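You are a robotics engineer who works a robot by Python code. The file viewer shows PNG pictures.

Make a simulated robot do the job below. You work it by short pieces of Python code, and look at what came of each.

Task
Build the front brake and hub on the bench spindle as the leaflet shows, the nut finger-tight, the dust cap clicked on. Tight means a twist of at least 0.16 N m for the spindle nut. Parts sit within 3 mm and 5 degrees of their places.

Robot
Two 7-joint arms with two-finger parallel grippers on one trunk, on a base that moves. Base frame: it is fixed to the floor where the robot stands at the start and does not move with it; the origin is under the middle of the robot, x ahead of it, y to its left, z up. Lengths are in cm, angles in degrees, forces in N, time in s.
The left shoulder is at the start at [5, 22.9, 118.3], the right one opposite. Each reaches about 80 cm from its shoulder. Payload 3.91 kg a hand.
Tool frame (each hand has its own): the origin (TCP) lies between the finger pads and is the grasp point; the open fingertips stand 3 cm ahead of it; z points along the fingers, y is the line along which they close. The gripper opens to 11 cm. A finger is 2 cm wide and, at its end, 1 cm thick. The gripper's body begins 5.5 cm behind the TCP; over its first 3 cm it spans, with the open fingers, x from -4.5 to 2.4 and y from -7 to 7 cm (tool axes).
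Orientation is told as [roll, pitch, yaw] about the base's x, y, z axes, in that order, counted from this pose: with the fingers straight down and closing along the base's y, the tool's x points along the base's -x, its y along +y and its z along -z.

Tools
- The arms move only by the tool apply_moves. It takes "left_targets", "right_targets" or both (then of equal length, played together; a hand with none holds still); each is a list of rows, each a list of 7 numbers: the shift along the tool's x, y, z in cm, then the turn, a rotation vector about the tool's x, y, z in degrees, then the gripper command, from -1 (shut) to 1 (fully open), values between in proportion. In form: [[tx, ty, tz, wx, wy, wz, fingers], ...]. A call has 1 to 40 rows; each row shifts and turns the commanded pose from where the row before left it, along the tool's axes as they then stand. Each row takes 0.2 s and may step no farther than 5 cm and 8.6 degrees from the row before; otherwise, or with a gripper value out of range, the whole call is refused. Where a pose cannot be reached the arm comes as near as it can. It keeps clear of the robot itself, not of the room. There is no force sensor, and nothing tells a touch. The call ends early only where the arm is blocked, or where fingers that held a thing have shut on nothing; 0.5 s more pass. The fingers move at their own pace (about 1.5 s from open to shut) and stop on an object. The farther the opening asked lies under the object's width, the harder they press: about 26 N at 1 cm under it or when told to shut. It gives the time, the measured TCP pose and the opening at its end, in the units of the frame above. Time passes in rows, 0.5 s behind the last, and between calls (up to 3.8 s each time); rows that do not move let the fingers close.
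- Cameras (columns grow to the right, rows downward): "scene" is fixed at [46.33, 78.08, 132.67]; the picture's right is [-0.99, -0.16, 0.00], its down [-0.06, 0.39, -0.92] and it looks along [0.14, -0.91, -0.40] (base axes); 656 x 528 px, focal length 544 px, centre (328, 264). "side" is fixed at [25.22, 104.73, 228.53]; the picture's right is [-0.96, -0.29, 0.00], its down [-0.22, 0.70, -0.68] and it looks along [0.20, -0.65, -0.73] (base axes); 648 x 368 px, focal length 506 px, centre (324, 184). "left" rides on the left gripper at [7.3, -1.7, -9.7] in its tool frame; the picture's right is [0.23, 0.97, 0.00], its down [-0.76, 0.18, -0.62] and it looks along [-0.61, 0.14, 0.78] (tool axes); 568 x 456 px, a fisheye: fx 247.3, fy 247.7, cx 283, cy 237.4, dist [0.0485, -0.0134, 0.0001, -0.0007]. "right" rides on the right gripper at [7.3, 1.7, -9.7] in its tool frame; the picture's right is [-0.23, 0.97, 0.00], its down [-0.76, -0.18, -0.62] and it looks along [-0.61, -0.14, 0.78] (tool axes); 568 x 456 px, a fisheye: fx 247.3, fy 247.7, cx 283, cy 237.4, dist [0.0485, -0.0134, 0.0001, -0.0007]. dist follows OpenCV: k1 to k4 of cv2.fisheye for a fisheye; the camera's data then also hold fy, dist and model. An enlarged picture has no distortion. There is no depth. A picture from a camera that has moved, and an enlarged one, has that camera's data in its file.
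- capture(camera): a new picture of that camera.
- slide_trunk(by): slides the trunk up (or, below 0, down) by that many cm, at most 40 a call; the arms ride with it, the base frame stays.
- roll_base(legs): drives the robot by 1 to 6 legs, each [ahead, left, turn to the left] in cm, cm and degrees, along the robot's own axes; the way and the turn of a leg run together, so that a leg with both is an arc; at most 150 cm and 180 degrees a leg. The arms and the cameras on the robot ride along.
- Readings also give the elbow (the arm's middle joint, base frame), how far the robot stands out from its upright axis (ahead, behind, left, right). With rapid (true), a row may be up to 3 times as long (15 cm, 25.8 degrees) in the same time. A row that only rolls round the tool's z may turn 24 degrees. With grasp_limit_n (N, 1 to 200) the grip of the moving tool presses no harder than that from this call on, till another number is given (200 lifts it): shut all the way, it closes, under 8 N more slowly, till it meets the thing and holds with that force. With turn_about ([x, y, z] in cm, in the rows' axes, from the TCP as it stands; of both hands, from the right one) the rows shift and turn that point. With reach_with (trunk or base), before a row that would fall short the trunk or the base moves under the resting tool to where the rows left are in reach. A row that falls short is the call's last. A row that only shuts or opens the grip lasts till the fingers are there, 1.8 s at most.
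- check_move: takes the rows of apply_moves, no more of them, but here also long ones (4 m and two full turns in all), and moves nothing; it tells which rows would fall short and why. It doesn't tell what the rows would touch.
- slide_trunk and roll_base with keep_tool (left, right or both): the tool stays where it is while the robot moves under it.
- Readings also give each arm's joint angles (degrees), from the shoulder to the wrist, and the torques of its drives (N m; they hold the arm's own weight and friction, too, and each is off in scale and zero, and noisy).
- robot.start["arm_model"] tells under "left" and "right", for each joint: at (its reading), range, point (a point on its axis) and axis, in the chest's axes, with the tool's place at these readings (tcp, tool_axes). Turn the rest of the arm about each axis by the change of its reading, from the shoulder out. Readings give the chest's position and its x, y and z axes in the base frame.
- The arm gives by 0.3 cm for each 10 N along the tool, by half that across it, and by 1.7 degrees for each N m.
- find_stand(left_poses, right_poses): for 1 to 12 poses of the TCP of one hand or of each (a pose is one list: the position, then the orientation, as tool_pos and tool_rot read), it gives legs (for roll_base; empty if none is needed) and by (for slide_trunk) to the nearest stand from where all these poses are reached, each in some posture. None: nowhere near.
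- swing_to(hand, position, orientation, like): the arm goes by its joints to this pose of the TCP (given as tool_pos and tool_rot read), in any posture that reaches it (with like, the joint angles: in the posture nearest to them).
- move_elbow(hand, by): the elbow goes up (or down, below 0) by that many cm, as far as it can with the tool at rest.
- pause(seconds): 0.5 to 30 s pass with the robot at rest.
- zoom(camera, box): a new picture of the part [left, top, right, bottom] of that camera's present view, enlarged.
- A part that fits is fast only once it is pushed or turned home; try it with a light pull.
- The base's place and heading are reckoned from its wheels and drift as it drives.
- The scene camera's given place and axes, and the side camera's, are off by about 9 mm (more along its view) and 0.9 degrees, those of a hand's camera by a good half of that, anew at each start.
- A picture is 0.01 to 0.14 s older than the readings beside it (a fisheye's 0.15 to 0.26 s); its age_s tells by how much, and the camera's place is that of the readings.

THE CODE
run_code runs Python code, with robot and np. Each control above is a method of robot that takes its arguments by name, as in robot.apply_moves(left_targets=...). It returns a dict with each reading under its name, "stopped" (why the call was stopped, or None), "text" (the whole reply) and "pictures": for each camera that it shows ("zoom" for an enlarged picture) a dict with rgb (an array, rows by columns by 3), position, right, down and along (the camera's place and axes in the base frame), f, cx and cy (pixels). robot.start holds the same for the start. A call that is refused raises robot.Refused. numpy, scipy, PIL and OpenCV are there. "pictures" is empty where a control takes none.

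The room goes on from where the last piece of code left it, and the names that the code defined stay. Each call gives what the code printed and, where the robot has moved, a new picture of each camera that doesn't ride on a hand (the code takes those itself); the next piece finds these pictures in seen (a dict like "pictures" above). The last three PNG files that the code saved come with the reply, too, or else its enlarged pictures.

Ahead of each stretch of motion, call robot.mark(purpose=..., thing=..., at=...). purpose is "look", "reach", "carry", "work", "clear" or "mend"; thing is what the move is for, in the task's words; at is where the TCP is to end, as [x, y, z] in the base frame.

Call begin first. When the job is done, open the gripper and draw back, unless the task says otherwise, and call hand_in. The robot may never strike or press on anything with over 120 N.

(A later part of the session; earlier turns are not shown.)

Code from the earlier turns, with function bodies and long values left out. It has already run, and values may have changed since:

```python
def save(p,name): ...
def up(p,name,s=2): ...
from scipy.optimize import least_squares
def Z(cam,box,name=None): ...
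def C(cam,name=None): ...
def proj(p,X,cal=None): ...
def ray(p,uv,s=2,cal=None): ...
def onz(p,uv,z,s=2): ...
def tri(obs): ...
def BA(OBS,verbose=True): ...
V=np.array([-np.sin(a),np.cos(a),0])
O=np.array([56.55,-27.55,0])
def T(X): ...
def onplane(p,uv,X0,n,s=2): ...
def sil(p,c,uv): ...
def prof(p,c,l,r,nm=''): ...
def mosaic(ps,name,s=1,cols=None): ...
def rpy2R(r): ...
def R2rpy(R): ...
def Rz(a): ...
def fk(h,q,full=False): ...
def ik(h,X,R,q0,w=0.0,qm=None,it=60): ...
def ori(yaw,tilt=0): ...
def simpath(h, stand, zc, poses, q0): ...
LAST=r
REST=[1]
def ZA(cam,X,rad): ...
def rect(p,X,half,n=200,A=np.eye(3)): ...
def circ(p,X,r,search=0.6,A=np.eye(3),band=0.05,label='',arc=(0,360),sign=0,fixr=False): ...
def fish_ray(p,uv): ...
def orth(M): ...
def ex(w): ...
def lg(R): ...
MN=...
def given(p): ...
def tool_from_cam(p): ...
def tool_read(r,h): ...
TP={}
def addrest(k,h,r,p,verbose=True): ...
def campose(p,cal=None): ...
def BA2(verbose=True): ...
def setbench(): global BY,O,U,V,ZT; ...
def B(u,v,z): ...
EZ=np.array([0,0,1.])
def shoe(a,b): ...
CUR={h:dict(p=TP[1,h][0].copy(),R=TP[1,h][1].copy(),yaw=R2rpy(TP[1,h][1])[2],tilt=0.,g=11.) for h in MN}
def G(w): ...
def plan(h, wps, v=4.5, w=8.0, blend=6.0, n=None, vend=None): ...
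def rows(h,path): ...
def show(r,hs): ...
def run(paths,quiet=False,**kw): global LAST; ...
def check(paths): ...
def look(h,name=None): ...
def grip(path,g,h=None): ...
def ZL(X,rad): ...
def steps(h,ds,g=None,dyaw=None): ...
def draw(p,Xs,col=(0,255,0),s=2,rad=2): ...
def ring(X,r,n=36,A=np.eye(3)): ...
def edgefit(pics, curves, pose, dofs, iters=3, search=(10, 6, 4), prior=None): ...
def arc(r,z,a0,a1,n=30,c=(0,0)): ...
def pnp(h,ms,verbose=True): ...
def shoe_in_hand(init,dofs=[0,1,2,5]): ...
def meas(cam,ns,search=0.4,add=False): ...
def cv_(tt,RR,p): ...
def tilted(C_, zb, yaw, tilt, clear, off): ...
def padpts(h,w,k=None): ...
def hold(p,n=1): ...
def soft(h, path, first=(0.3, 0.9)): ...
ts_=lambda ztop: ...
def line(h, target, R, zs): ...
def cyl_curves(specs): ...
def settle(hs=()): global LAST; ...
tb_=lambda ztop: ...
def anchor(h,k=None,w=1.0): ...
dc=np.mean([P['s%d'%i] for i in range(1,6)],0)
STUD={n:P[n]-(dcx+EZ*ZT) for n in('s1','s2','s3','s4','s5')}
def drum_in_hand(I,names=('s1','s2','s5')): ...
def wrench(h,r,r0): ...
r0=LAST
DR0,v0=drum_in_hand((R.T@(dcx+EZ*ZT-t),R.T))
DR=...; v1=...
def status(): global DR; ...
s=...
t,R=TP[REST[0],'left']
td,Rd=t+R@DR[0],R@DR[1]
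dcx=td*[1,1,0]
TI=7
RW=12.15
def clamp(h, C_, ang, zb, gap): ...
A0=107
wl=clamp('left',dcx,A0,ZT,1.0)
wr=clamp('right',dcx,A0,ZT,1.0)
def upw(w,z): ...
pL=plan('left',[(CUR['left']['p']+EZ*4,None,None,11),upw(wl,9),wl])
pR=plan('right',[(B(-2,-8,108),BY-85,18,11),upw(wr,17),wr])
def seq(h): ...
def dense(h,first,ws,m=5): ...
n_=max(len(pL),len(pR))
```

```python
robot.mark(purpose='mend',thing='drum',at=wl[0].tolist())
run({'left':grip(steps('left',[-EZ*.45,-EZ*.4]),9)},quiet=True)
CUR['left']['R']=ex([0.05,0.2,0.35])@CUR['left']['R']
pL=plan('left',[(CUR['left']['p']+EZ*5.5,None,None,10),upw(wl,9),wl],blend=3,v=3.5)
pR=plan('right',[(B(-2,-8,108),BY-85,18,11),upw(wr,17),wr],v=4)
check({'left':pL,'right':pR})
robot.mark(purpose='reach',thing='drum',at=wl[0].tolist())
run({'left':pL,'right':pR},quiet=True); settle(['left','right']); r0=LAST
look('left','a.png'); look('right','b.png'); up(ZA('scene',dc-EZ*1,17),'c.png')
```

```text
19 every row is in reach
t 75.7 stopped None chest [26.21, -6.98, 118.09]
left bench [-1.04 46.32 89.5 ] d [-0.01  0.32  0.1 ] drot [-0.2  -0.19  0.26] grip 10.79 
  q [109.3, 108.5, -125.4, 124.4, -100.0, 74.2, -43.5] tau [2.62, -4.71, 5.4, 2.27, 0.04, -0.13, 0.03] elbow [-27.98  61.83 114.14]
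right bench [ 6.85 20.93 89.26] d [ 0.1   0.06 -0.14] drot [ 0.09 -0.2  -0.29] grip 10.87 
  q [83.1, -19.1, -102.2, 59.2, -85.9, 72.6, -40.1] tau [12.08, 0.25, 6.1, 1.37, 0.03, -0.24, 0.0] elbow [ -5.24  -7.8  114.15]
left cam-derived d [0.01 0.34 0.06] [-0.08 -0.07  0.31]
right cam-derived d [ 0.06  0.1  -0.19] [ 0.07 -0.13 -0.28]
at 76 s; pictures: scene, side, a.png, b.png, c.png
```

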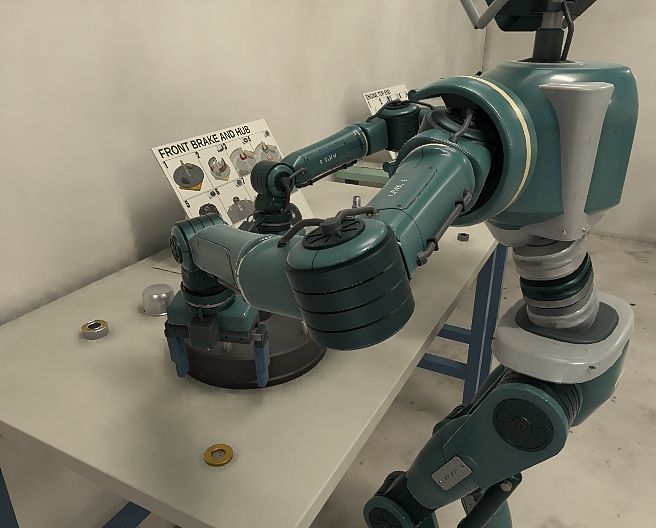

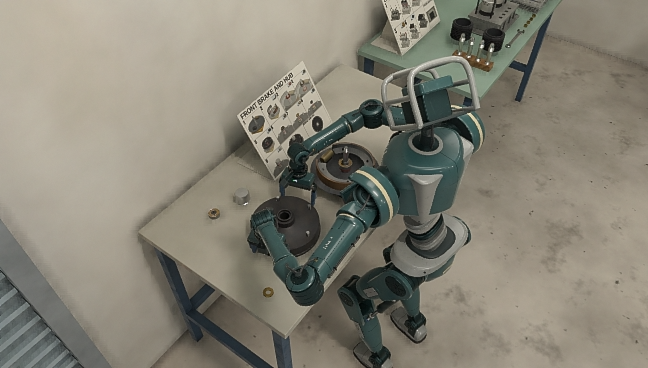

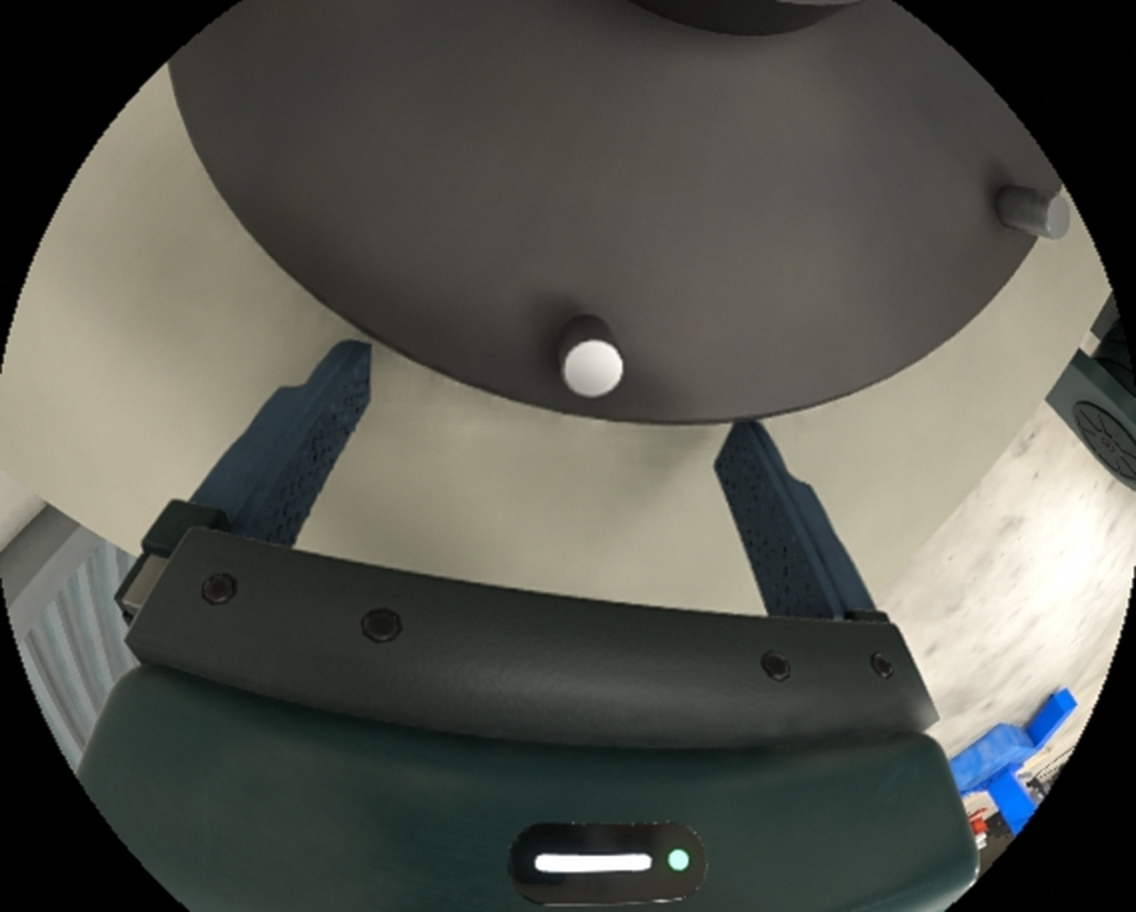

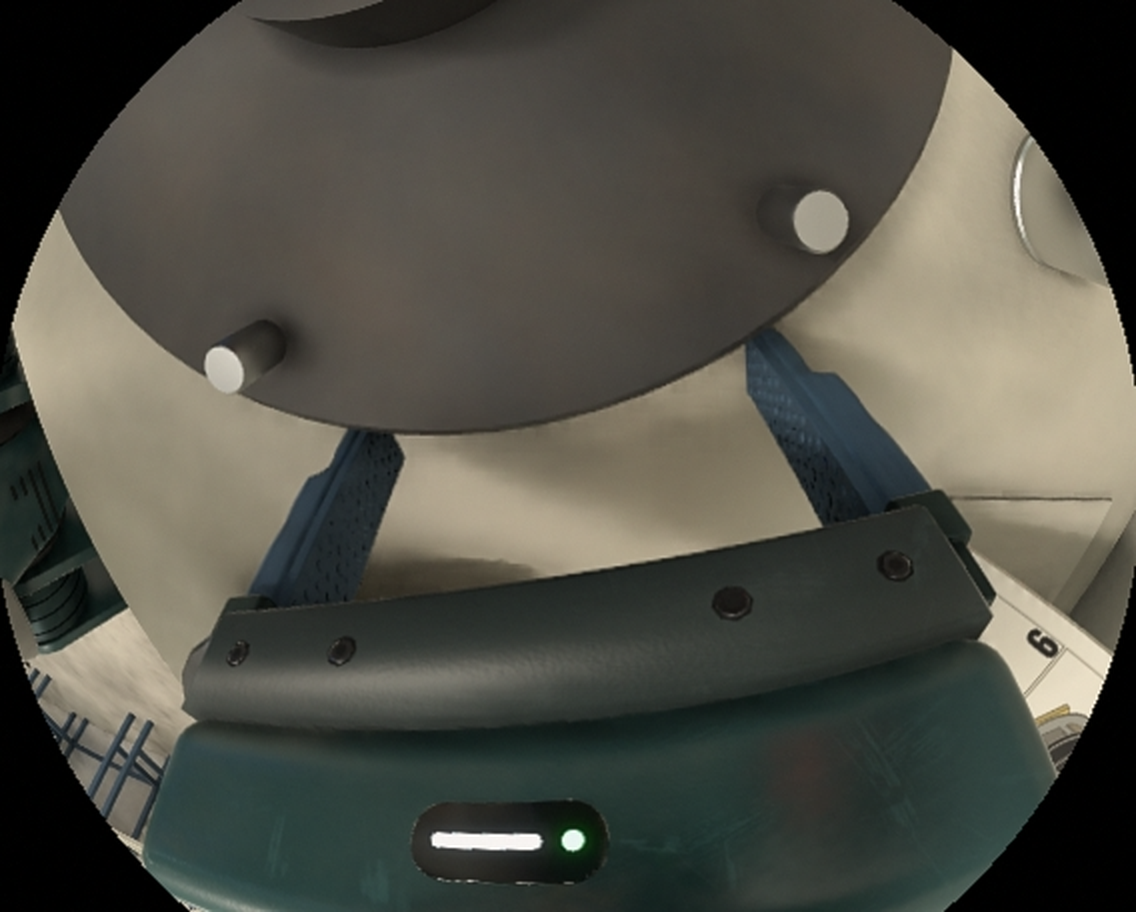

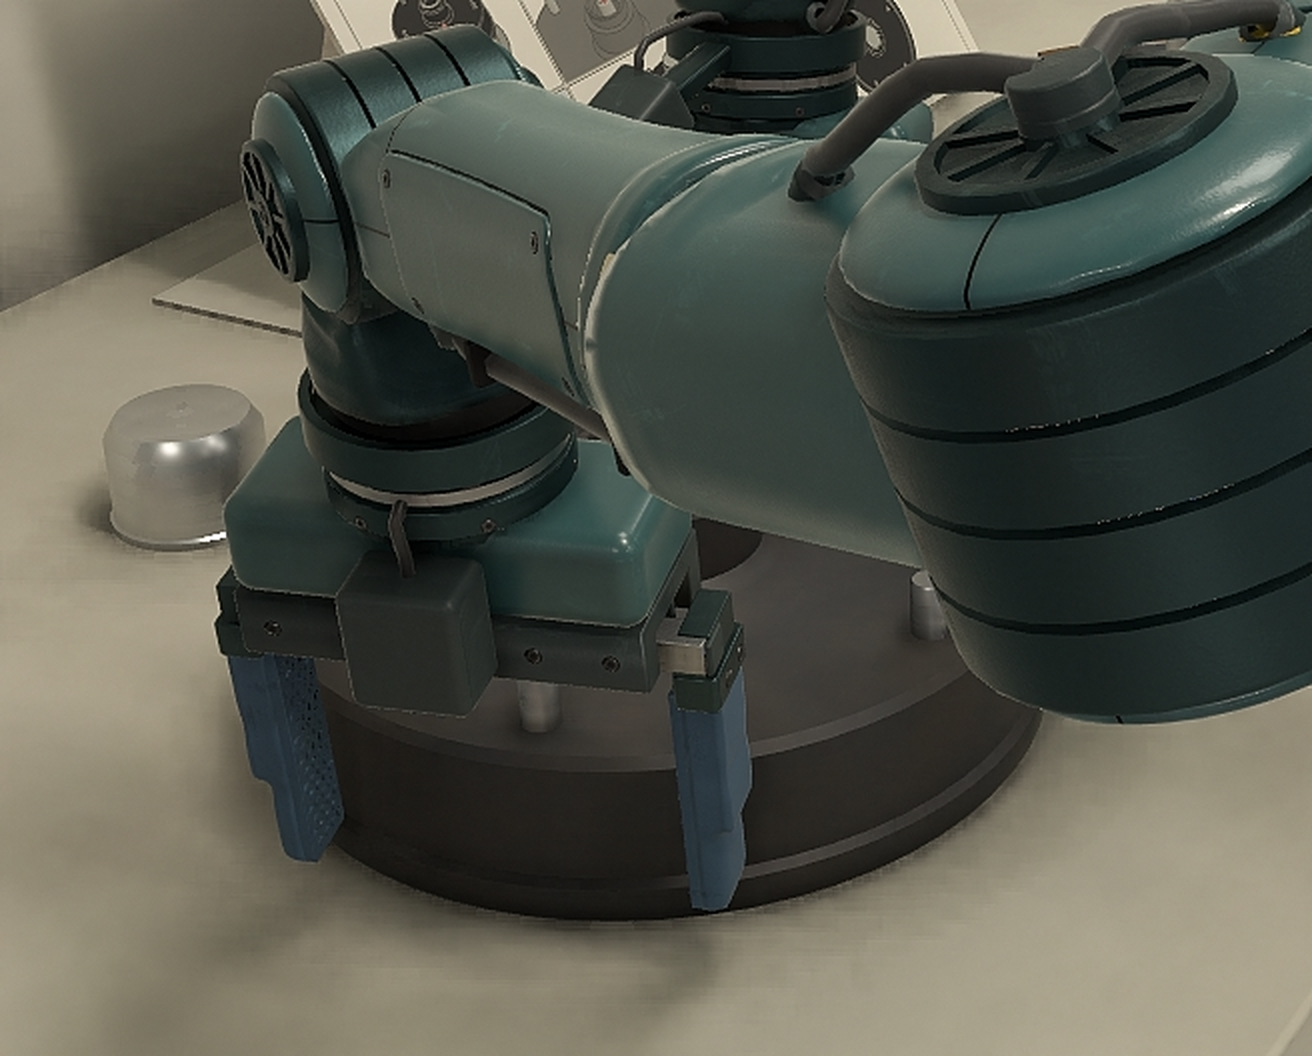

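```python
anchor('left',w=.8); anchor('right',w=.8)
def drum2(pose,verbose=True,sets=(('left','s4'),('left','s3'),('right','s1'),('right','s2')),search=.6):
    td,Rd=pose; obs=[]
    for h,n in sets:
        X=td+Rd@STUD[n]; m=circ(ZA(h,X,1.9),X,.532,search=search,A=Rd,label=n)
        if abs(m['r']-.532)<.06: obs.append((STUD[n],m))
    def res(x):
        out=[]
        for l,m in obs:
            X=td+x[:3]+ex(x[3:])@Rd@l; o,_=campose(m['p']); out+=[(proj(m['p'],X)*2-m['uv'])/10,[(np.linalg.norm(X-o)-np.linalg.norm(m['X']-o)*.532/m['r'])/.15]]
        return np.concatenate(out+[x[3:5]/1.0])
    s=least_squares(res,np.zeros(6)); td,Rd=td+s.x[:3],ex(s.x[3:])@Rd
    rel=[]
    for l,m in obs:
        t,R=TP[REST[0],m['p']['cam']]; o,_=campose(m['p']); d=R.T@(m['X']-o); rel.append(np.r_[d[:2]/d[2]*8,m['r']/np.linalg.norm(d)*100])
    if verbose: print('drum',T(td),'rot',lg(Rd),'res',np.abs(s.fun).max().round(1),'\n rel',np.array(rel).round(3).tolist())
    return (td,Rd),[m['vis'] for l,m in obs]
DP,v0=drum2((td,Rd))
dcx=DP[0]*[1,1,0]; outL=Rz(BY+A0)@[1,0,0]; C1=dcx-1.5*outL
def both(C_,ang,zb,gap,n):
    return {h:plan(h,[clamp(h,C_,ang,zb,gap)],n=n,v=10) for h in('left','right')}
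def forces():
    for h in('left','right'):
        F=wrench(h,LAST,r0); o=CUR[h]['R'][:,0]*[1,1,0]; o/=np.linalg.norm(o); d=CUR[h]['p']-TP[REST[0],h][0]
        print(h,'squeeze %.0f lift %.0f side %.0f | give in %.2f up %.2f'%(F@o,F[2],F@np.cross(EZ,o),d@o,d[2]))
robot.mark(purpose='reach',thing='drum',at=clamp('left',C1,A0,ZT,0)[0].tolist())
run(both(C1,A0,ZT,-0.45,8),quiet=True); settle(['left','right']); look('left');look('right'); forces()
DP,v1=drum2((C1+EZ*DP[0][2],DP[1])); mosaic(v0+v1,'a.png',1,4)
```

```text
drum [ 2.89 33.45 84.18] rot [ 0.17  0.08 -0.23] res 1.1 
 rel [[-3.776, 1.52, 5.9], [2.721, 10.056, 3.573], [-2.073, 3.972, 5.611], [-2.076, -7.576, 4.537]]
t 78.2 stopped None chest [26.14, -6.91, 118.22]
left bench [-0.33 43.84 89.2 ] d [-0.03  0.66 -0.2 ] drot [ 1.79 -0.24 -0.04] grip 10.94 
  q [104.6, 101.4, -124.1, 126.0, -101.3, 71.7, -35.4] tau [6.77, -9.59, 6.38, 10.32, 1.79, -5.54, 0.17] elbow [-24.76  61.77 115.91]
right bench [ 6.89 20.51 89.59] d [ 0.04 -0.32  0.19] drot [-0.5  -0.09  0.12] grip 10.89 
  q [83.6, -18.6, -102.1, 59.6, -85.8, 73.2, -40.5] tau [11.6, -3.52, 7.98, 2.2, 0.81, -1.36, 0.16] elbow [ -5.27  -8.15 114.33]
left cam-derived d [ 0.01  0.62 -0.14] [ 1.91 -0.25 -0.09]
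right cam-derived d [ 0.1  -0.39  0.14] [-0.51  0.07  0.16]
left squeeze 31 lift -10 side 7 | give in 0.64 up 0.17
right squeeze 7 lift 1 side -1 | give in 0.35 up -0.16
drum [ 3.28 32.19 84.11] rot [-0.09  0.16 -0.01] res 1.6 
 rel [[-5.356, 1.543, 5.743], [1.771, 10.712, 3.747], [-2.858, 3.981, 5.341], [-2.83, -7.295, 4.431]]
at 78 s; pictures: scene, side, a.png
```

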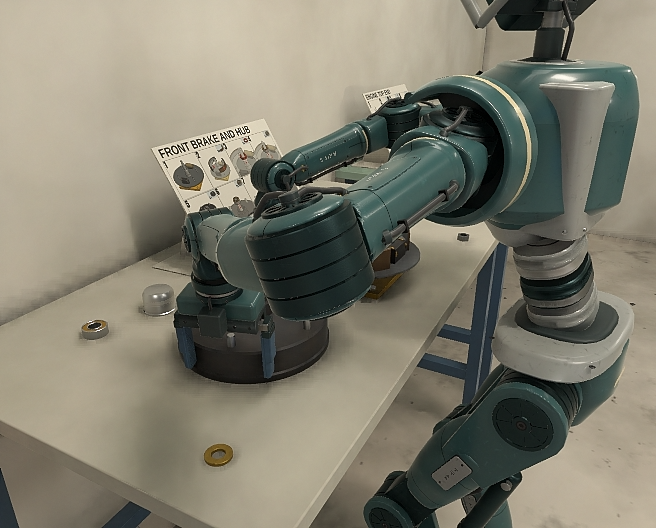

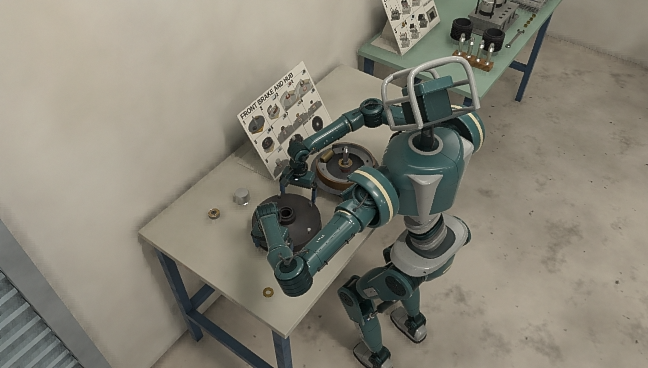

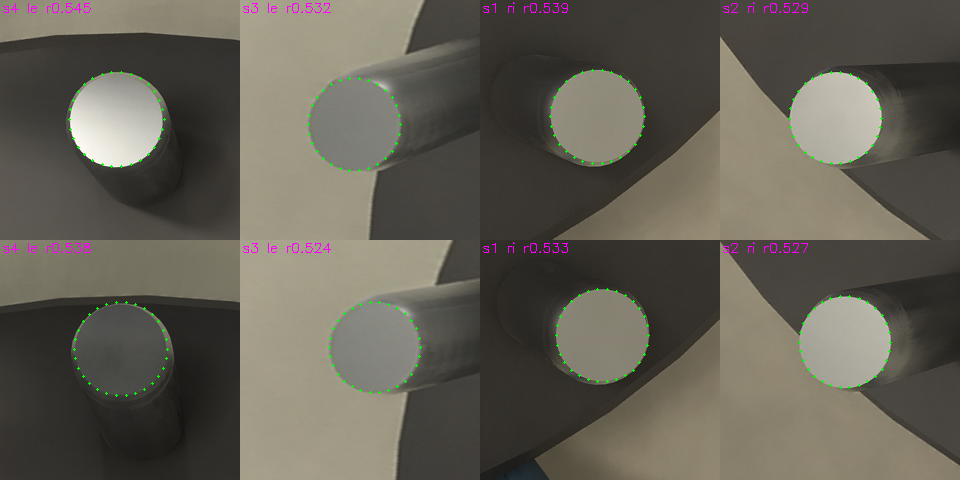

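```python
C1=C1+0.25*outL
robot.mark(purpose='work',thing='drum',at=clamp('left',C1,A0,ZT,0)[0].tolist())
run(both(C1,A0,ZT,-1.05,4),quiet=True); settle(['left','right']); look('left');look('right'); forces()
DP,v1=drum2(DP); mosaic(v0+v1,'a.png',1,4)
```

```text
t 79.8 stopped None chest [26.01, -6.97, 118.16]
left bench [-0.32 43.8  89.22] d [-0.02  0.97 -0.18] drot [ 2.5  -0.16  0.05] grip 10.94 
  q [104.4, 100.8, -124.1, 126.0, -101.6, 72.1, -34.7] tau [8.06, -12.37, 6.82, 13.42, 2.56, -7.79, 0.37] elbow [-24.49  62.03 115.99]
right bench [ 6.97 20.74 89.61] d [ 0.17 -0.98  0.21] drot [-1.9   0.05  0.14] grip 10.92 
  q [83.7, -19.7, -102.5, 58.4, -86.1, 74.2, -40.5] tau [8.93, -11.25, 11.02, 5.02, 2.56, -4.1, 0.37] elbow [ -5.49  -7.67 114.51]
left cam-derived d [-0.05  0.88 -0.03] [ 2.56 -0.18 -0.  ]
right cam-derived d [ 0.12 -1.1   0.24] [-1.92  0.19  0.16]
left squeeze 44 lift -14 side 9 | give in 0.93 up 0.10
right squeeze 24 lift -2 side -3 | give in 1.04 up -0.22
drum [ 3.27 32.23 84.13] rot [-0.21  0.34  0.31] res 2.7 
 rel [[-5.443, 1.556, 5.773], [1.735, 10.856, 3.762], [-2.993, 4.005, 5.372], [-2.957, -7.375, 4.441]]
at 80 s; pictures: scene, side, a.png
```

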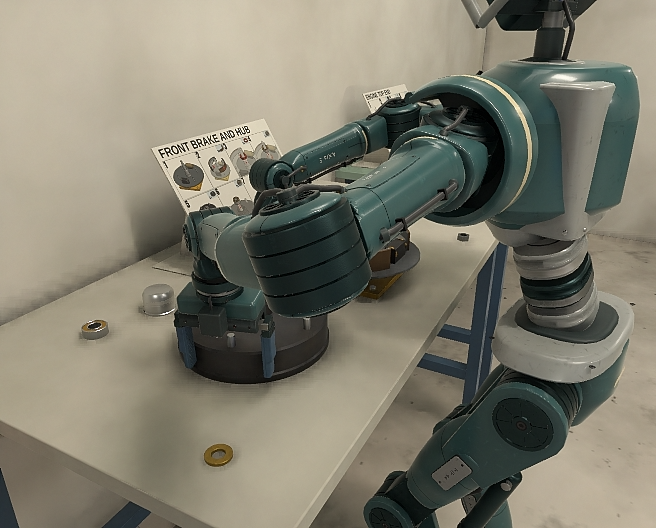

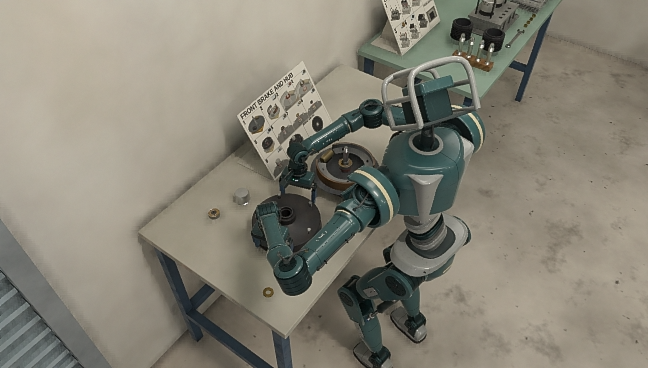

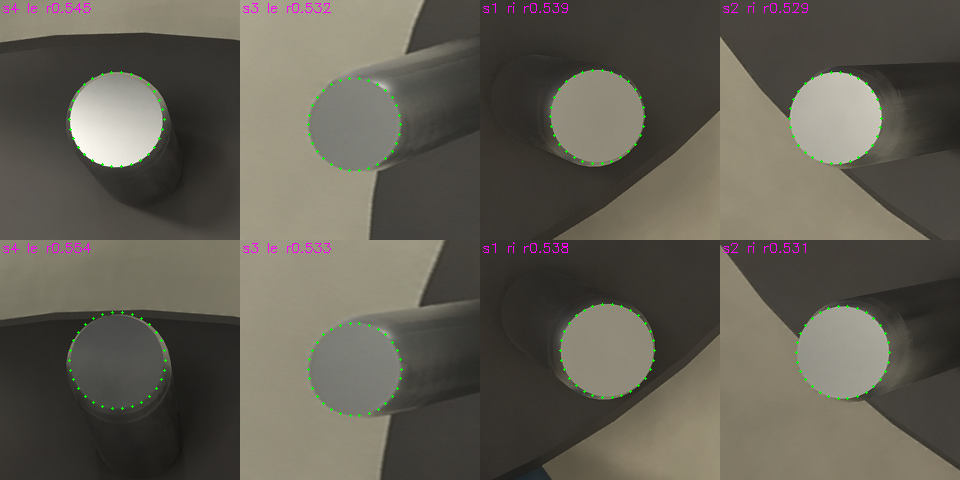

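```python
RB=Rz(-29.65); CH=np.array([26.2,-7.0,118.15])
def jac(h,q,local=(0,0,0)):
    x,R,pts,ax=fk(h,q,True); x=x+R@np.asarray(local,float)
    return np.vstack([RB@np.cross(ax,x-pts).T/100,RB@ax.T])
tl0=np.array(r0['left_joint torques']); tr0=np.array(r0['right_joint torques'])
DATA=[('left',[108.1,75.9,-122.7,128.3,-96.2,75.5,34.0],np.array([12.69,-3.03,8.79,2.23,0.08,1.17,0.13])-[8.4,-2.2,5.47,-0.38,-0.36,0.14,-0.01],[-.02,.01,-.76,.05,-.18,.3]),
('left',[108.1,75.9,-122.7,128.3,-96.2,75.5,34.0],np.array([10.95,-2.96,7.67,0.85,-0.02,0.86,0.0])-[8.4,-2.2,5.47,-0.38,-0.36,0.14,-0.01],[-.01,0,-.5,.05,-.07,0]),
('left',[104.6,101.4,-124.1,126.0,-101.3,71.7,-35.4],np.array([6.77,-9.59,6.38,10.32,1.79,-5.54,0.17])-tl0,[-.01,.58,-.18,1.87,-.22,-.1]),
('right',[83.6,-18.6,-102.1,59.6,-85.8,73.2,-40.5],np.array([11.6,-3.52,7.98,2.2,0.81,-1.36,0.16])-tr0,[.06,-.37,.2,-.52,0,.2]),
('left',LAST['left_joint angles'],np.array(LAST['left_joint torques'])-tl0,[-.04,.87,-.12,2.55,-.15,-.03]),
('right',LAST['right_joint angles'],np.array(LAST['right_joint torques'])-tr0,[.13,-1.05,.25,-1.93,.15,.2])]
SCL=np.r_[[100]*3,[180/np.pi]*3]
def fitK():
    global KC
    def res(c): return np.concatenate([(-jac(h,q)@(np.radians(c)*dt)*SCL-d)/np.array([.07]*3+[.12]*3) for h,q,dt,d in DATA]+[(c-[.08,.08,.15,.15,.3,.3,1.5])/np.array([.05,.05,.1,.1,.2,.2,.5])])
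    s=least_squares(res,np.ones(7)*.2,bounds=(0.005,5)); KC=s.x; print('deg/Nm',KC.round(3).tolist()); print(s.fun[:-7].reshape(-1,6))
fitK()
def give(h,q,F):  # tool deflection (cm, deg) when the hand pushes on the drum with F at its fingertips
    return -jac(h,q)@(np.radians(KC)*(jac(h,q,(1,0,3))[:3].T@F))*SCL
def wrench(h,r,r0):
    J=jac(h,r[h+'_joint angles'],(1,0,3))[[0,1,2,5]].T
    dt=np.array(r[h+'_joint torques'])-np.array(r0[h+'_joint torques']); w=1/np.array([.6,.6,.4,.6,.25,.3,.05])
    return np.linalg.lstsq(J*w[:,None],dt*w,rcond=None)[0][:3]
forces()
for h,sg in(('left',-1),('right',1)):
    q=LAST[h+'_joint angles']; F=sg*outL*50+EZ*22
    print(h,give(h,q,sg*outL*50),give(h,q,EZ*22),'tau',jac(h,q,(1,0,3))[:3].T@F+np.array(r0[h+'_joint torques']))
```

```text
deg/Nm [0.048, 0.022, 0.062, 0.024, 0.527, 0.234, 0.413]
[[ 0.02  0.74  8.01 -0.08  2.01 -2.7 ]
 [ 0.07  0.51  5.36 -0.32  0.63  0.04]
 [-0.43  1.61 -0.1  -1.41  3.37  0.29]
 [ 0.12  1.19 -3.82 -0.62 -1.13 -0.99]
 [ 0.04  1.64 -1.83 -1.2   2.92 -0.93]
 [ 1.91  1.67 -5.26 -0.06 -5.26 -0.15]]
left squeeze 40 lift -13 side 6 | give in 0.93 up 0.10
right squeeze 22 lift -3 side -3 | give in 1.04 up -0.22
left [ 0.27  1.48 -0.41  3.71 -0.83 -0.36] [-0.24  0.2  -0.28  0.44  0.49 -0.01] tau [ 15.43 -16.16  15.43  17.3    6.28  -9.59   0.03]
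right [ 0.79 -2.3  -0.32 -4.8  -1.55  0.09] [-0.17 -0.16 -0.42 -0.43  0.3   0.07] tau [ 12.22 -27.62  25.35  12.96   7.25  -9.05   0.  ]
at 80 s; pictures: none, as the robot has not moved
```

```python
def model(c,h,q,dt,F):
    R=RB@fk(h,q)[1]; z=R[:,2]; d=-jac(h,q)@(np.radians(c[:7])*dt)*SCL
    d[:3]-=c[7]*z*(z@F)/10+c[8]*(F-z*(z@F))/10
    return d
def Fest(h,q,dt):
    J=jac(h,q,(1,0,3))[[0,1,2,5]].T; w=1/np.array([.6,.6,.4,.6,.25,.3,.05]); return np.linalg.lstsq(J*w[:,None],dt*w,rcond=None)[0][:3]
def fitK():
    global KC
    c0=np.array([.05,.05,.1,.1,.3,.3,1.0,.2,.02]); Fs=[Fest(h,q,dt) for h,q,dt,d in DATA]
    def res(c): return np.concatenate([(model(c,h,q,dt,F)-d)/np.array([.07]*3+[.15]*3) for (h,q,dt,d),F in zip(DATA,Fs)]+[(c-c0)/np.array([.05,.05,.1,.1,.2,.2,.5,.2,.1])])
    s=least_squares(res,c0,bounds=(0.0,5)); KC=s.x; print('deg/Nm',KC.round(3).tolist()); print(s.fun[:-9].reshape(-1,6)); print(np.array(Fs))
fitK()
def give(h,q,F): return model(KC,h,q,jac(h,q,(1,0,3))[:3].T@F,F)
for h,sg in(('left',-1),('right',1)):
    q=LAST[h+'_joint angles']; print(h,give(h,q,sg*outL*50),give(h,q,EZ*22))
    dt=np.array(LAST[h+'_joint torques'])-r0[h+'_joint torques']; print('  dt',dt,'fit',jac(h,q,(1,0,3))[:3].T@Fest(h,q,dt),'unit',jac(h,q,(1,0,3))[:3].T@(sg*outL*30))
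```

```text
deg/Nm [0.057, 0.024, 0.047, 0.024, 0.518, 0.23, 0.465, 0.21, 0.0]
[[ 0.03  0.67  2.16 -0.13  1.62 -2.2 ]
 [ 0.09  0.46  1.69 -0.31  0.51  0.03]
 [-0.55  1.96  2.99 -1.23  2.82  0.32]
 [ 0.22  1.24 -3.53 -0.28 -0.95 -0.83]
 [-0.11  2.07  2.72 -1.13  2.5  -0.66]
 [ 2.3   1.61 -3.16  0.49 -4.4  -0.27]]
[[ -4.76   3.74  19.57]
 [ -2.86   2.49  12.33]
 [  3.83 -28.12  -8.32]
 [  0.95   6.66   0.55]
 [  5.33 -40.31 -12.75]
 [  3.22  21.91  -2.69]]
left [ 0.26  1.48 -0.33  3.66 -0.8  -0.31] [-0.23  0.17 -0.72  0.43  0.45  0.  ]
  dt [ 5.44 -7.66  1.42 11.15  2.52 -7.66  0.34] fit [ 4.78 -8.38  1.89  8.14  3.5  -7.74  0.06] unit [ 4.53 -6.32  2.51  8.02  3.55 -5.39  0.  ]
right [ 0.85 -2.29 -0.1  -4.59 -1.61 -0.01] [-0.19 -0.07 -0.88 -0.31  0.35  0.06]
  dt [ -3.15 -11.5    4.92   3.65   2.53  -3.86   0.37] fit [ -3.47 -11.13   5.08   4.36   2.51  -3.98   0.03] unit [ -4.48 -16.09   7.74   6.98   4.08  -4.99   0.  ]
at 80 s; pictures: none, as the robot has not moved
```

```python
Q={h:np.array(LAST[h+'_joint angles']) for h in MN}
SG={'left':-1,'right':1}
def Fv(h,ang,sq,lift): return SG[h]*sq*(Rz(BY+ang)@[1,0,0])+EZ*lift
G0={'left':give('left',Q['left'],Fv('left',A0,35,-5)),'right':give('right',Q['right'],Fv('right',A0,22,-5))}
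# rigid (loaded) hand poses in the drum's frame
Dn=dict(c=DP[0]*[1,1,0]+EZ*ZT,ang=A0,sq=28.5,lift=-5.)
NOM={h:(CUR[h]['p']+G0[h][:3]-Dn['c'],ex(G0[h][3:])@CUR[h]['R']) for h in MN}
for h in MN: print(h,'nom-true',NOM[h][0]+Dn['c']-TP[REST[0],h][0],lg(NOM[h][1]@TP[REST[0],h][1].T))
def drumpath(states,verbose=False):
    out={}
    for h in MN:
        q=np.array(LAST[h+'_joint angles']); out[h]=[]
        for s in states:
            Ra=Rz(s['ang']-A0); p=s['c']+Ra@NOM[h][0]; R=Ra@NOM[h][1]
            q,e=ik(h,RB.T@(p-CH),RB.T@R,q); F=Fv(h,s['ang'],s['sq'],s['lift']); g=give(h,q,F)
            out[h].append(dict(p=p-g[:3],R=ex(-g[3:])@R,yaw=BY+s['ang']-(0 if h=='left' else 180),tilt=TI,g=11))
            if verbose: print(h,np.round(q),np.round(jac(h,q,(1,0,3))[:3].T@F),g)
    return out
sts=[dict(Dn,c=Dn['c']-outL*d+EZ*z,sq=sq,lift=l) for d,z,sq,l in [(.25,0,32,-3),(.3,0,37,0),(.35,0,40,3),(.4,0,40,9),(.45,0,40,15),(.5,.2,40,18),(.55,.5,40,18),(.6,.8,40,18),(.6,1,40,18)]]
pp=drumpath(sts); print([ (pp[h][0]['p']-CUR[h]['p'],pp[h][-1]['p']-CUR[h]['p']) for h in MN]); check(pp)
robot.mark(purpose='carry',thing='drum',at=clamp('left',O,A0-35,90,0)[0].tolist())
run(pp); Dn=sts[-1]; settle(['left','right']); look('left');look('right'); forces()
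DP,v1=drum2((Dn['c']-EZ*.3,DP[1]),search=.8); mosaic(v0+v1,'a.png',1,4); up(ZA('scene',Dn['c']+EZ*2+V*6,13),'b.png')
```

```text
left nom-true [0.27 0.07 0.04] [-0.06 -0.49 -0.25]
right nom-true [ 0.28  0.05 -0.07] [-0.04 -0.9  -0.15]
[(array([ 0.03, -0.17,  0.04]), array([ 0.17, -0.89,  1.78])), (array([-0.16,  0.21,  0.09]), array([-0.11,  0.27,  1.96]))]
9 every row is in reach
t 82.0 stopped None chest [26.49, -7.1, 118.26]
left bench [-0.02 43.24 89.96] d [-0.08  1.24 -1.22] drot [3.99 0.82 0.56] grip 11.01 
  q [104.5, 99.7, -122.6, 126.7, -100.6, 73.9, -32.7] tau [15.19, -14.06, 13.69, 17.68, 3.14, -8.95, 0.14] elbow [-23.68  61.66 116.26]
right bench [ 7.41 20.16 90.53] d [ 0.51 -1.94 -0.83] drot [-3.92  0.18  0.27] grip 11.01 
  q [85.0, -18.7, -101.6, 59.7, -85.6, 75.4, -40.4] tau [14.64, -19.23, 21.27, 7.87, 5.21, -6.78, 0.54] elbow [ -5.42  -7.91 115.27]
t 82.5 stopped None chest [26.48, -7.1, 118.27]
left bench [-0.02 43.24 90.  ] d [-0.08  1.24 -1.18] drot [3.79 0.83 0.56] grip 11.01 
  q [104.6, 99.8, -122.5, 126.8, -100.6, 73.9, -32.7] tau [14.69, -13.4, 13.29, 17.51, 3.07, -9.12, 0.04] elbow [-24.17  62.02 116.19]
right bench [ 7.41 20.17 90.55] d [ 0.51 -1.93 -0.81] drot [-3.92  0.18  0.27] grip 11.01 
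  q [85.1, -18.8, -101.6, 59.6, -85.6, 75.4, -40.4] tau [13.99, -19.24, 21.1, 7.83, 5.18, -6.79, 0.47] elbow [ -5.42  -7.91 115.27]
left cam-derived d [-0.08  1.18 -1.08] [3.74 0.86 0.56]
right cam-derived d [ 0.41 -2.08 -0.76] [-4.13  0.28  0.13]
left squeeze 44 lift 13 side 5 | give in 1.21 up 1.13
right squeeze 36 lift 19 side -2 | give in 1.99 up 0.78
drum [ 3.51 31.64 84.29] rot [1.16 2.25 1.09] res 5.9 
 rel [[-5.067, 1.486, 5.354], [2.23, 10.186, 3.847], [-2.749, 3.684, 4.96], [-2.812, -6.53, 4.178]]
at 82 s; pictures: scene, side, a.png, b.png
```

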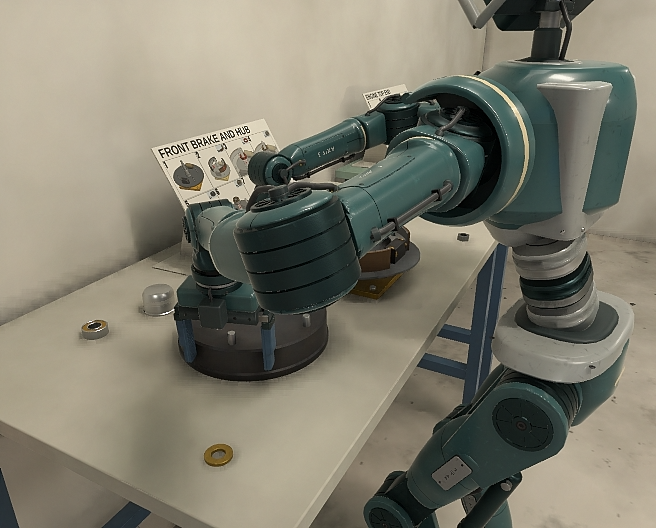

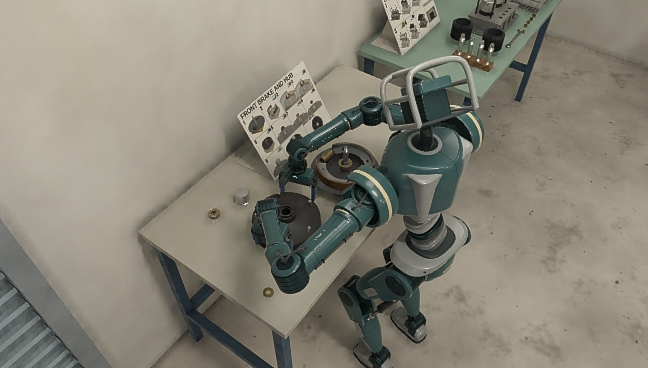

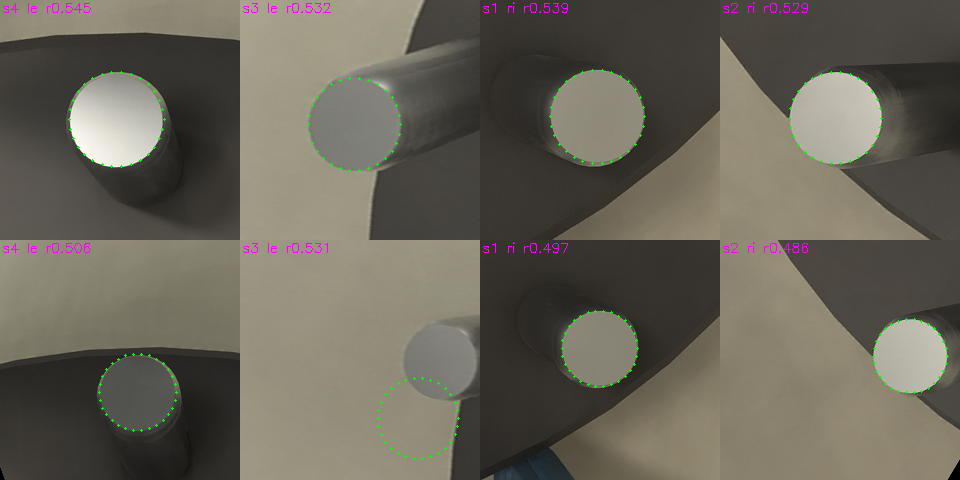

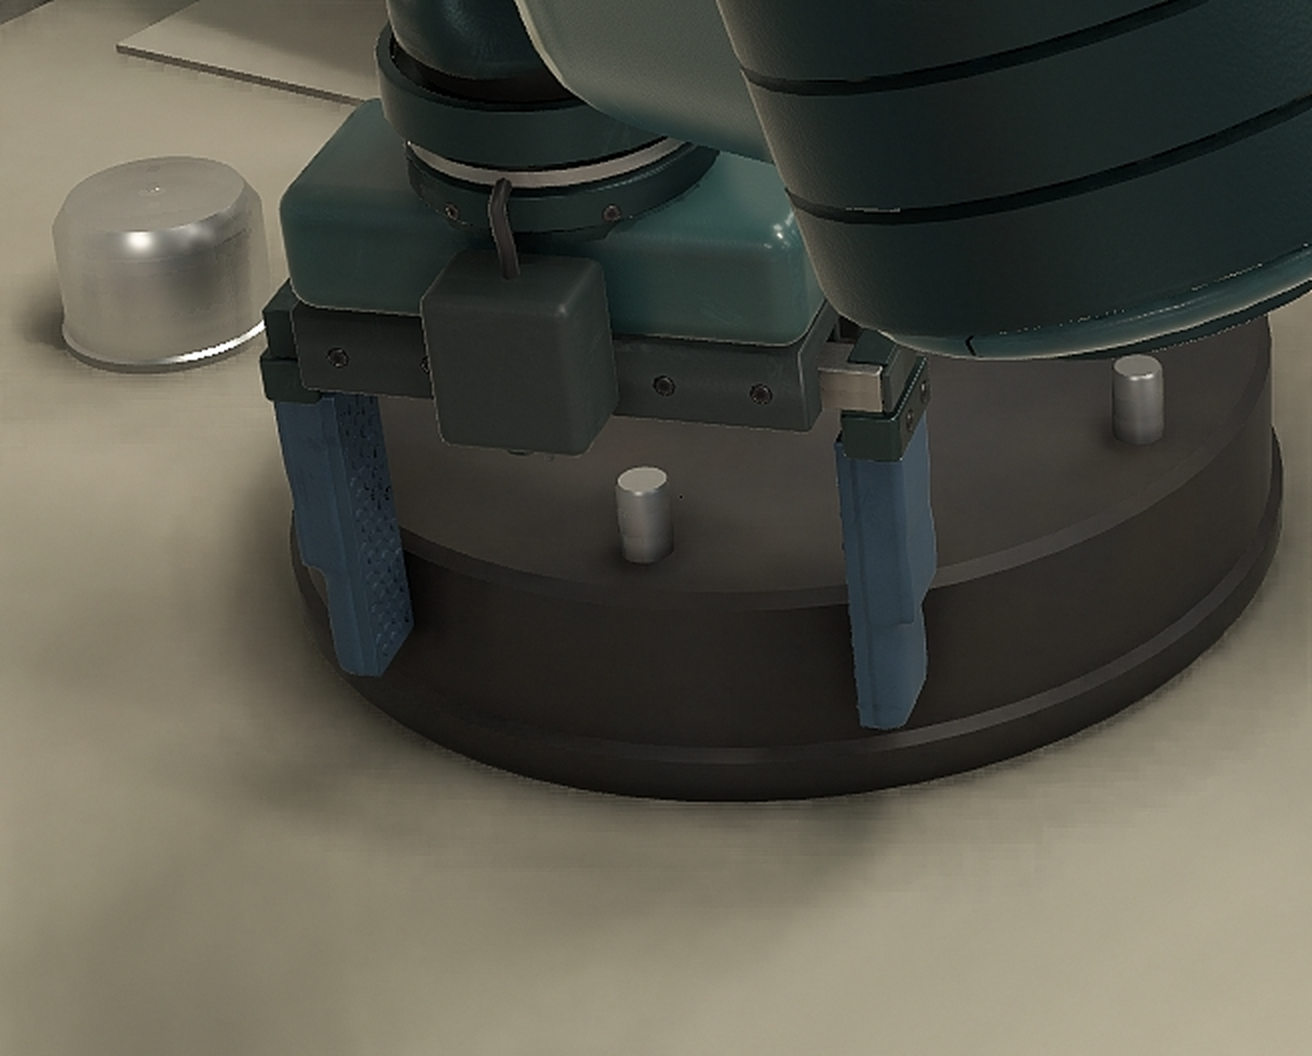

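```python
SETS=(('left','s4'),('left','s3'),('right','s1'),('right','s2'),('scene','s3'),('scene','s4'))
DP,v1=drum2((B(3.6,31.6,ZT+.05),np.eye(3)),sets=SETS,search=.6)
DP,v1=drum2(DP,sets=SETS,search=.3); mosaic(v1,'a.png',1,6)
for h in MN:
    q=LAST[h+'_joint angles']; dt=np.array(LAST[h+'_joint torques'])-r0[h+'_joint torques']; F=Fest(h,q,dt)
    print(h,F,'dt',dt,'fit',jac(h,q,(1,0,3))[:3].T@F); print('   per 10N squeeze',jac(h,q,(1,0,3))[:3].T@Fv(h,A0,10,0),'per 10N lift',jac(h,q,(1,0,3))[:3].T@(EZ*10))
    t,R=TP[REST[0],h]; print('   tips',[DP[1].T@(t+R@[1,y,3]-DP[0]) for y in(-5.55,5.55)],[np.hypot(*(t+R@[1,y,3]-DP[0])[:2]) for y in(-5.55,5.55)],'tilt',np.degrees(np.arcsin(R[2,0])))
```

```text
Traceback (most recent call last):
  File "code64", line 2, in <module>
    DP,v1=drum2((B(3.6,31.6,ZT+.05),np.eye(3)),sets=SETS,search=.6)
          ~~~~~^^^^^^^^^^^^^^^^^^^^^^^^^^^^^^^^^^^^^^^^^^^^^^^^^^^^
  File "code59", line 15, in drum2
    t,R=TP[REST[0],m['p']['cam']]; o,_=campose(m['p']); d=R.T@(m['X']-o); rel.append(np.r_[d[:2]/d[2]*8,m['r']/np.linalg.norm(d)*100])
        ~~^^^^^^^^^^^^^^^^^^^^^^^
KeyError: (47, 'scene')
at 82 s; pictures: 393_zoom.png, 394_zoom.png, 395_zoom.png
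```

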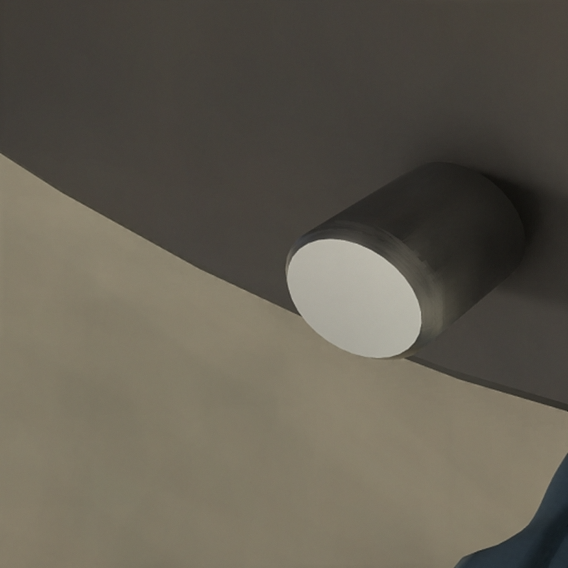

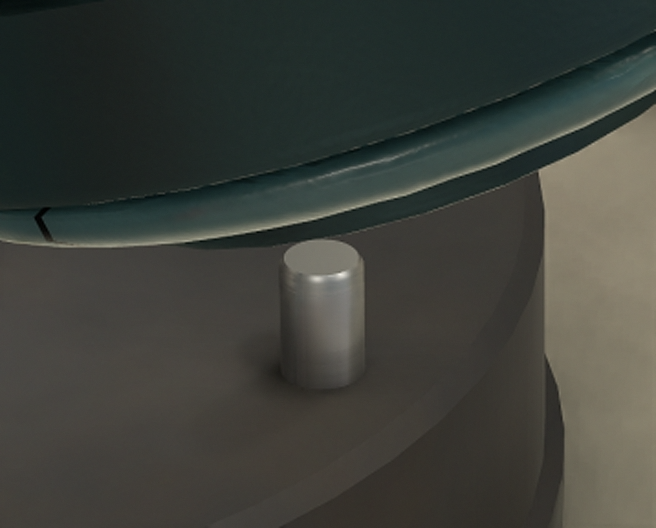

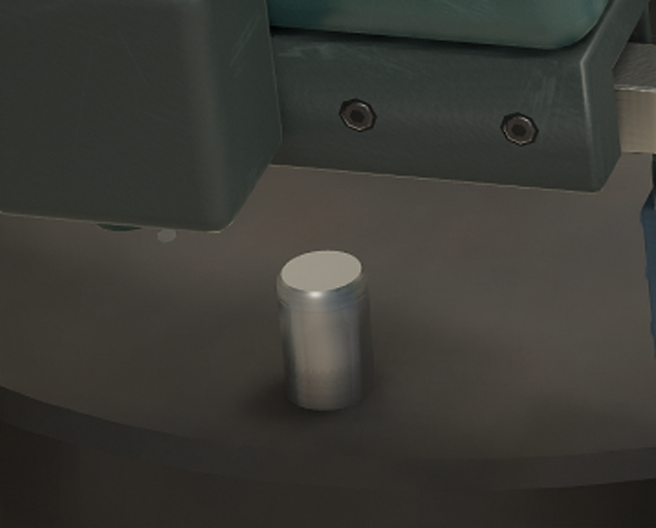

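```python
def drum2(pose,verbose=True,sets=SETS[:4],search=.6):
    td,Rd=pose; pics=[ZA(h,td+Rd@STUD[n],2.2) for h,n in sets]
    for it in range(2):
        obs=[]
        for (h,n),p in zip(sets,pics):
            X=td+Rd@STUD[n]; m=circ(p,X,.532,search=search if it==0 else .4,A=Rd,label=n)
            if abs(m['r']-.532)<.06: obs.append((STUD[n],m))
        def res(x):
            out=[]
            for l,m in obs:
                X=td+x[:3]+ex(x[3:])@Rd@l; o,_=campose(m['p']); d=m['X']-o; L=np.linalg.norm(d); d/=L
                out+=[np.cross(X-o,d)/(.05 if m['p']['cam'] in MN else .03),[(np.linalg.norm(X-o)-L*.532/m['r'])/(.015*L)]]
            return np.concatenate(out+[x[3:5]/1.0])
        s=least_squares(res,np.zeros(6),loss='soft_l1'); td,Rd=td+s.x[:3],ex(s.x[3:])@Rd
    if verbose:
        print('drum',T(td),'rot',lg(Rd),'res',np.abs(s.fun).max().round(1),'n',len(obs))
        for h in MN:
            t,R=TP[REST[0],h]; L=[Rd.T@(t+R@[1,y,3]-td) for y in(-5.55,5.55)]
            print('  ',h,'tips h',np.array(L)[:,2],'r',np.hypot(*np.array(L).T[:2]),'tilt %.1f'%np.degrees(np.arcsin(R[2,0])))
    return (td,Rd),[m['vis'] for l,m in obs]
DP,v1=drum2((B(3.6,31.6,ZT+.05),np.eye(3)),sets=SETS); mosaic(v1,'a.png',1,6)
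for h in MN:
    q=LAST[h+'_joint angles']; dt=np.array(LAST[h+'_joint torques'])-r0[h+'_joint torques']; F=Fest(h,q,dt)
    print(h,F,'dt',dt,'fit',jac(h,q,(1,0,3))[:3].T@F); print('   per 10N squeeze',jac(h,q,(1,0,3))[:3].T@Fv(h,A0,10,0),'per 10N lift',jac(h,q,(1,0,3))[:3].T@(EZ*10))
```

```text
drum [ 3.71 31.7  84.16] rot [0.16 0.11 0.77] res 0.9 n 6
   left tips h [2.9  2.97] r [12.17 12.28] tilt 4.0
   right tips h [3.56 3.51] r [12.23 12.28] tilt 4.9
left [  3.82 -44.16  12.65] dt [12.07 -8.69  7.89 15.24  3.03 -8.99  0.01] fit [ 10.86 -10.16   8.63  10.72   4.39  -8.92   0.05]
   per 10N squeeze [ 1.46 -2.12  0.87  2.53  1.15 -1.83 -0.  ] per 10N lift [ 2.43 -0.4   2.66  0.69  0.14 -0.21 -0.  ]
right [ 2.48 36.02 19.16] dt [  1.91 -19.49  15.     6.46   5.15  -6.55   0.47] fit [  1.92 -19.52  14.98   7.64   5.02  -6.65   0.02]
   per 10N squeeze [-1.44 -5.31  2.57  2.28  1.36 -1.67  0.  ] per 10N lift [ 3.48 -0.37  2.92 -0.06  0.18 -0.21 -0.  ]
at 82 s; pictures: a.png
```

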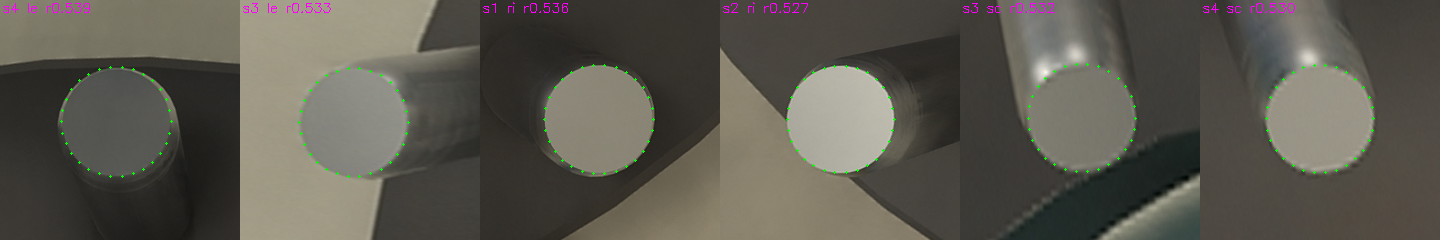

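```python
for h in MN:
    t,R=TP[REST[0],h]; DATA.append((h,LAST[h+'_joint angles'],np.array(LAST[h+'_joint torques'])-r0[h+'_joint torques'],np.r_[t-CUR[h]['p'],lg(R@CUR[h]['R'].T)]))
fitK()
TI=5.5
for h in MN:
    w=clamp(h,np.zeros(3),A0,-0.25,0.08); NOM[h]=(w[0],ori(w[1],TI))
c0=DP[0]*[1,1,0]+EZ*ZT; a0=A0+lg(DP[1])[2]; A1=A0-34.9; c1=B(2.5,30,ZT)
def ease(n): s=np.linspace(0,1,n+1)[1:]; return s*s*(3-2*s)
free=drumpath([dict(c=c0,ang=a0,sq=0,lift=0)])
pp={}
for h,dz in(('left',.8),('right',1.35)):
    f=free[h][0]; c=CUR[h]
    pp[h]=[dict(f,p=c['p']+s*(f['p']+EZ*dz-c['p']),R=ex(s*lg(f['R']@c['R'].T))@c['R']) for s in(.35,.75,1)]+[dict(f,p=f['p']+EZ*dz*.4),f]
sts=[dict(c=c0,ang=a0,sq=s,lift=l) for s,l in[(12,0),(26,2),(36,7)]]+[dict(c=c0+s*(c1-c0),ang=a0+s*(A1-a0),sq=38,lift=9) for s in ease(10)]
p2_=drumpath(sts); pp={h:pp[h]+p2_[h] for h in MN}
drumpath([dict(c=c1,ang=A1,sq=60,lift=21),dict(c=c1+EZ*19,ang=A1,sq=60,lift=21),dict(c=O+EZ*103,ang=A1,sq=60,lift=21),dict(c=O+EZ*90,ang=A1,sq=60,lift=21)],True)
check(pp)
robot.mark(purpose='mend',thing='drum',at=pp['left'][-1]['p'].tolist())
run(pp,quiet=True); Dn=sts[-1]; settle(['left','right']); look('left');look('right'); forces()
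DP,v1=drum2((c1,Rz(-34)),sets=SETS[:4]+(('scene','s4'),),search=.9); mosaic(v1,'a.png',1,6); up(ZA('scene',Dn['c']+EZ*2+V*6,14),'b.png')
```

```text
deg/Nm [0.048, 0.029, 0.066, 0.041, 0.472, 0.251, 0.813, 0.21, 0.0]
[[ 0.28  0.84  2.06 -0.12  1.72 -2.16]
 [ 0.16  0.56  1.61 -0.31  0.61  0.21]
 [-0.22  3.06  2.81 -0.72  3.48  1.07]
 [ 0.11  0.76 -3.83 -0.48 -0.65 -0.69]
 [ 0.3   3.64  2.45 -0.4   3.43  0.09]
 [ 1.96  0.17 -4.1   0.   -3.33 -0.25]
 [-2.24  3.14  4.35 -3.55  0.8  -1.1 ]
 [-1.35  1.63 -2.84  1.61 -4.92 -0.02]]
[[ -4.76   3.74  19.57]
 [ -2.86   2.49  12.33]
 [  3.83 -28.12  -8.32]
 [  0.95   6.66   0.55]
 [  5.33 -40.31 -12.75]
 [  3.22  21.91  -2.69]
 [  3.82 -44.16  12.65]
 [  2.48  36.02  19.16]]
left [ 104.   84. -124.  113.  -91.   69.  -69.] [  4. -13.   6.  23.  12.  -5.   0.] [ 1.43  1.96 -0.86  4.27 -3.58 -0.75]
left [ 123.   86. -108.  114.  -76.  101.  -67.] [  5. -12.   6.  13.  12.  -5.   0.] [ 1.49  1.66 -0.86  4.23 -3.45  2.02]
left [ 117.   36. -105.  114.  -67.   78.  -24.] [  6. -14.  19.   1.   5. -13.   0.] [ 1.34  1.33 -1.2   3.63 -2.63  0.43]
left [ 105.   34. -115.  116.  -84.   64.  -19.] [  5. -15.  22.   6.   4. -13.   0.] [ 1.21  1.65 -1.29  3.95 -2.36  0.2 ]
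right [  88.  -11. -106.   88.  -93.   69.   17.] [  8. -15.  25.  -4.  -4. -13.   0.] [-1.27 -1.73 -1.54 -3.87  3.58 -0.75]
right [105.  -9. -87.  89. -76.  86.  14.] [  7.  -9.  18.  -8.  -3. -13.   0.] [-0.97 -1.3  -1.25 -3.41  3.41 -0.29]
right [103.  48. -86. 123. -75.  91.  -7.] [  7. -15.  14.  -1.   2. -14.   0.] [-0.87 -1.25 -1.08 -2.97  2.96 -0.56]
right [ 88.  49. -97. 125. -95.  78.  -6.] [  8. -18.  18.   5.   1. -14.   0.] [-1.16 -1.35 -1.23 -3.07  3.28 -0.61]
18 every row is in reach
t 87.0 stopped None chest [26.29, -6.96, 118.08]
left bench [ 6.1  41.5  89.24] d [ 0.8   1.16 -0.33] drot [ 3.38 -1.58  2.24] grip 11.01 
  q [101.0, 84.2, -120.9, 112.7, -91.3, 69.9, -66.4] tau [8.19, -15.9, 8.1, 23.76, 5.23, -5.09, -1.0] elbow [-15.64  60.06 117.95]
right bench [-0.71 18.19 89.7 ] d [-0.33 -1.44 -0.29] drot [-2.78  1.58  0.58] grip 11.01 
  q [89.6, -11.2, -106.8, 88.1, -92.2, 68.2, 15.7] tau [11.18, -9.55, 18.86, -1.01, -1.36, -8.32, 0.43] elbow [ -4.67 -12.04 117.29]
left cam-derived d [ 0.9   1.21 -0.4 ] [ 3.3  -1.47  2.3 ]
right cam-derived d [-0.41 -1.24 -0.22] [-3.04  1.52  0.47]
left squeeze 42 lift 4 side 8 | give in 1.46 up 0.37
right squeeze 39 lift 1 side 4 | give in 1.30 up 0.26
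drum [ 2.82 29.88 84.28] rot [ -1.74  -4.83 -31.51] res 4.8 n 5
   left tips h [1.46 2.64] r [12.3  12.04] tilt 5.4
   right tips h [2.97 2.14] r [12.12 12.29] tilt 5.4
at 87 s; pictures: scene, side, a.png, b.png
```

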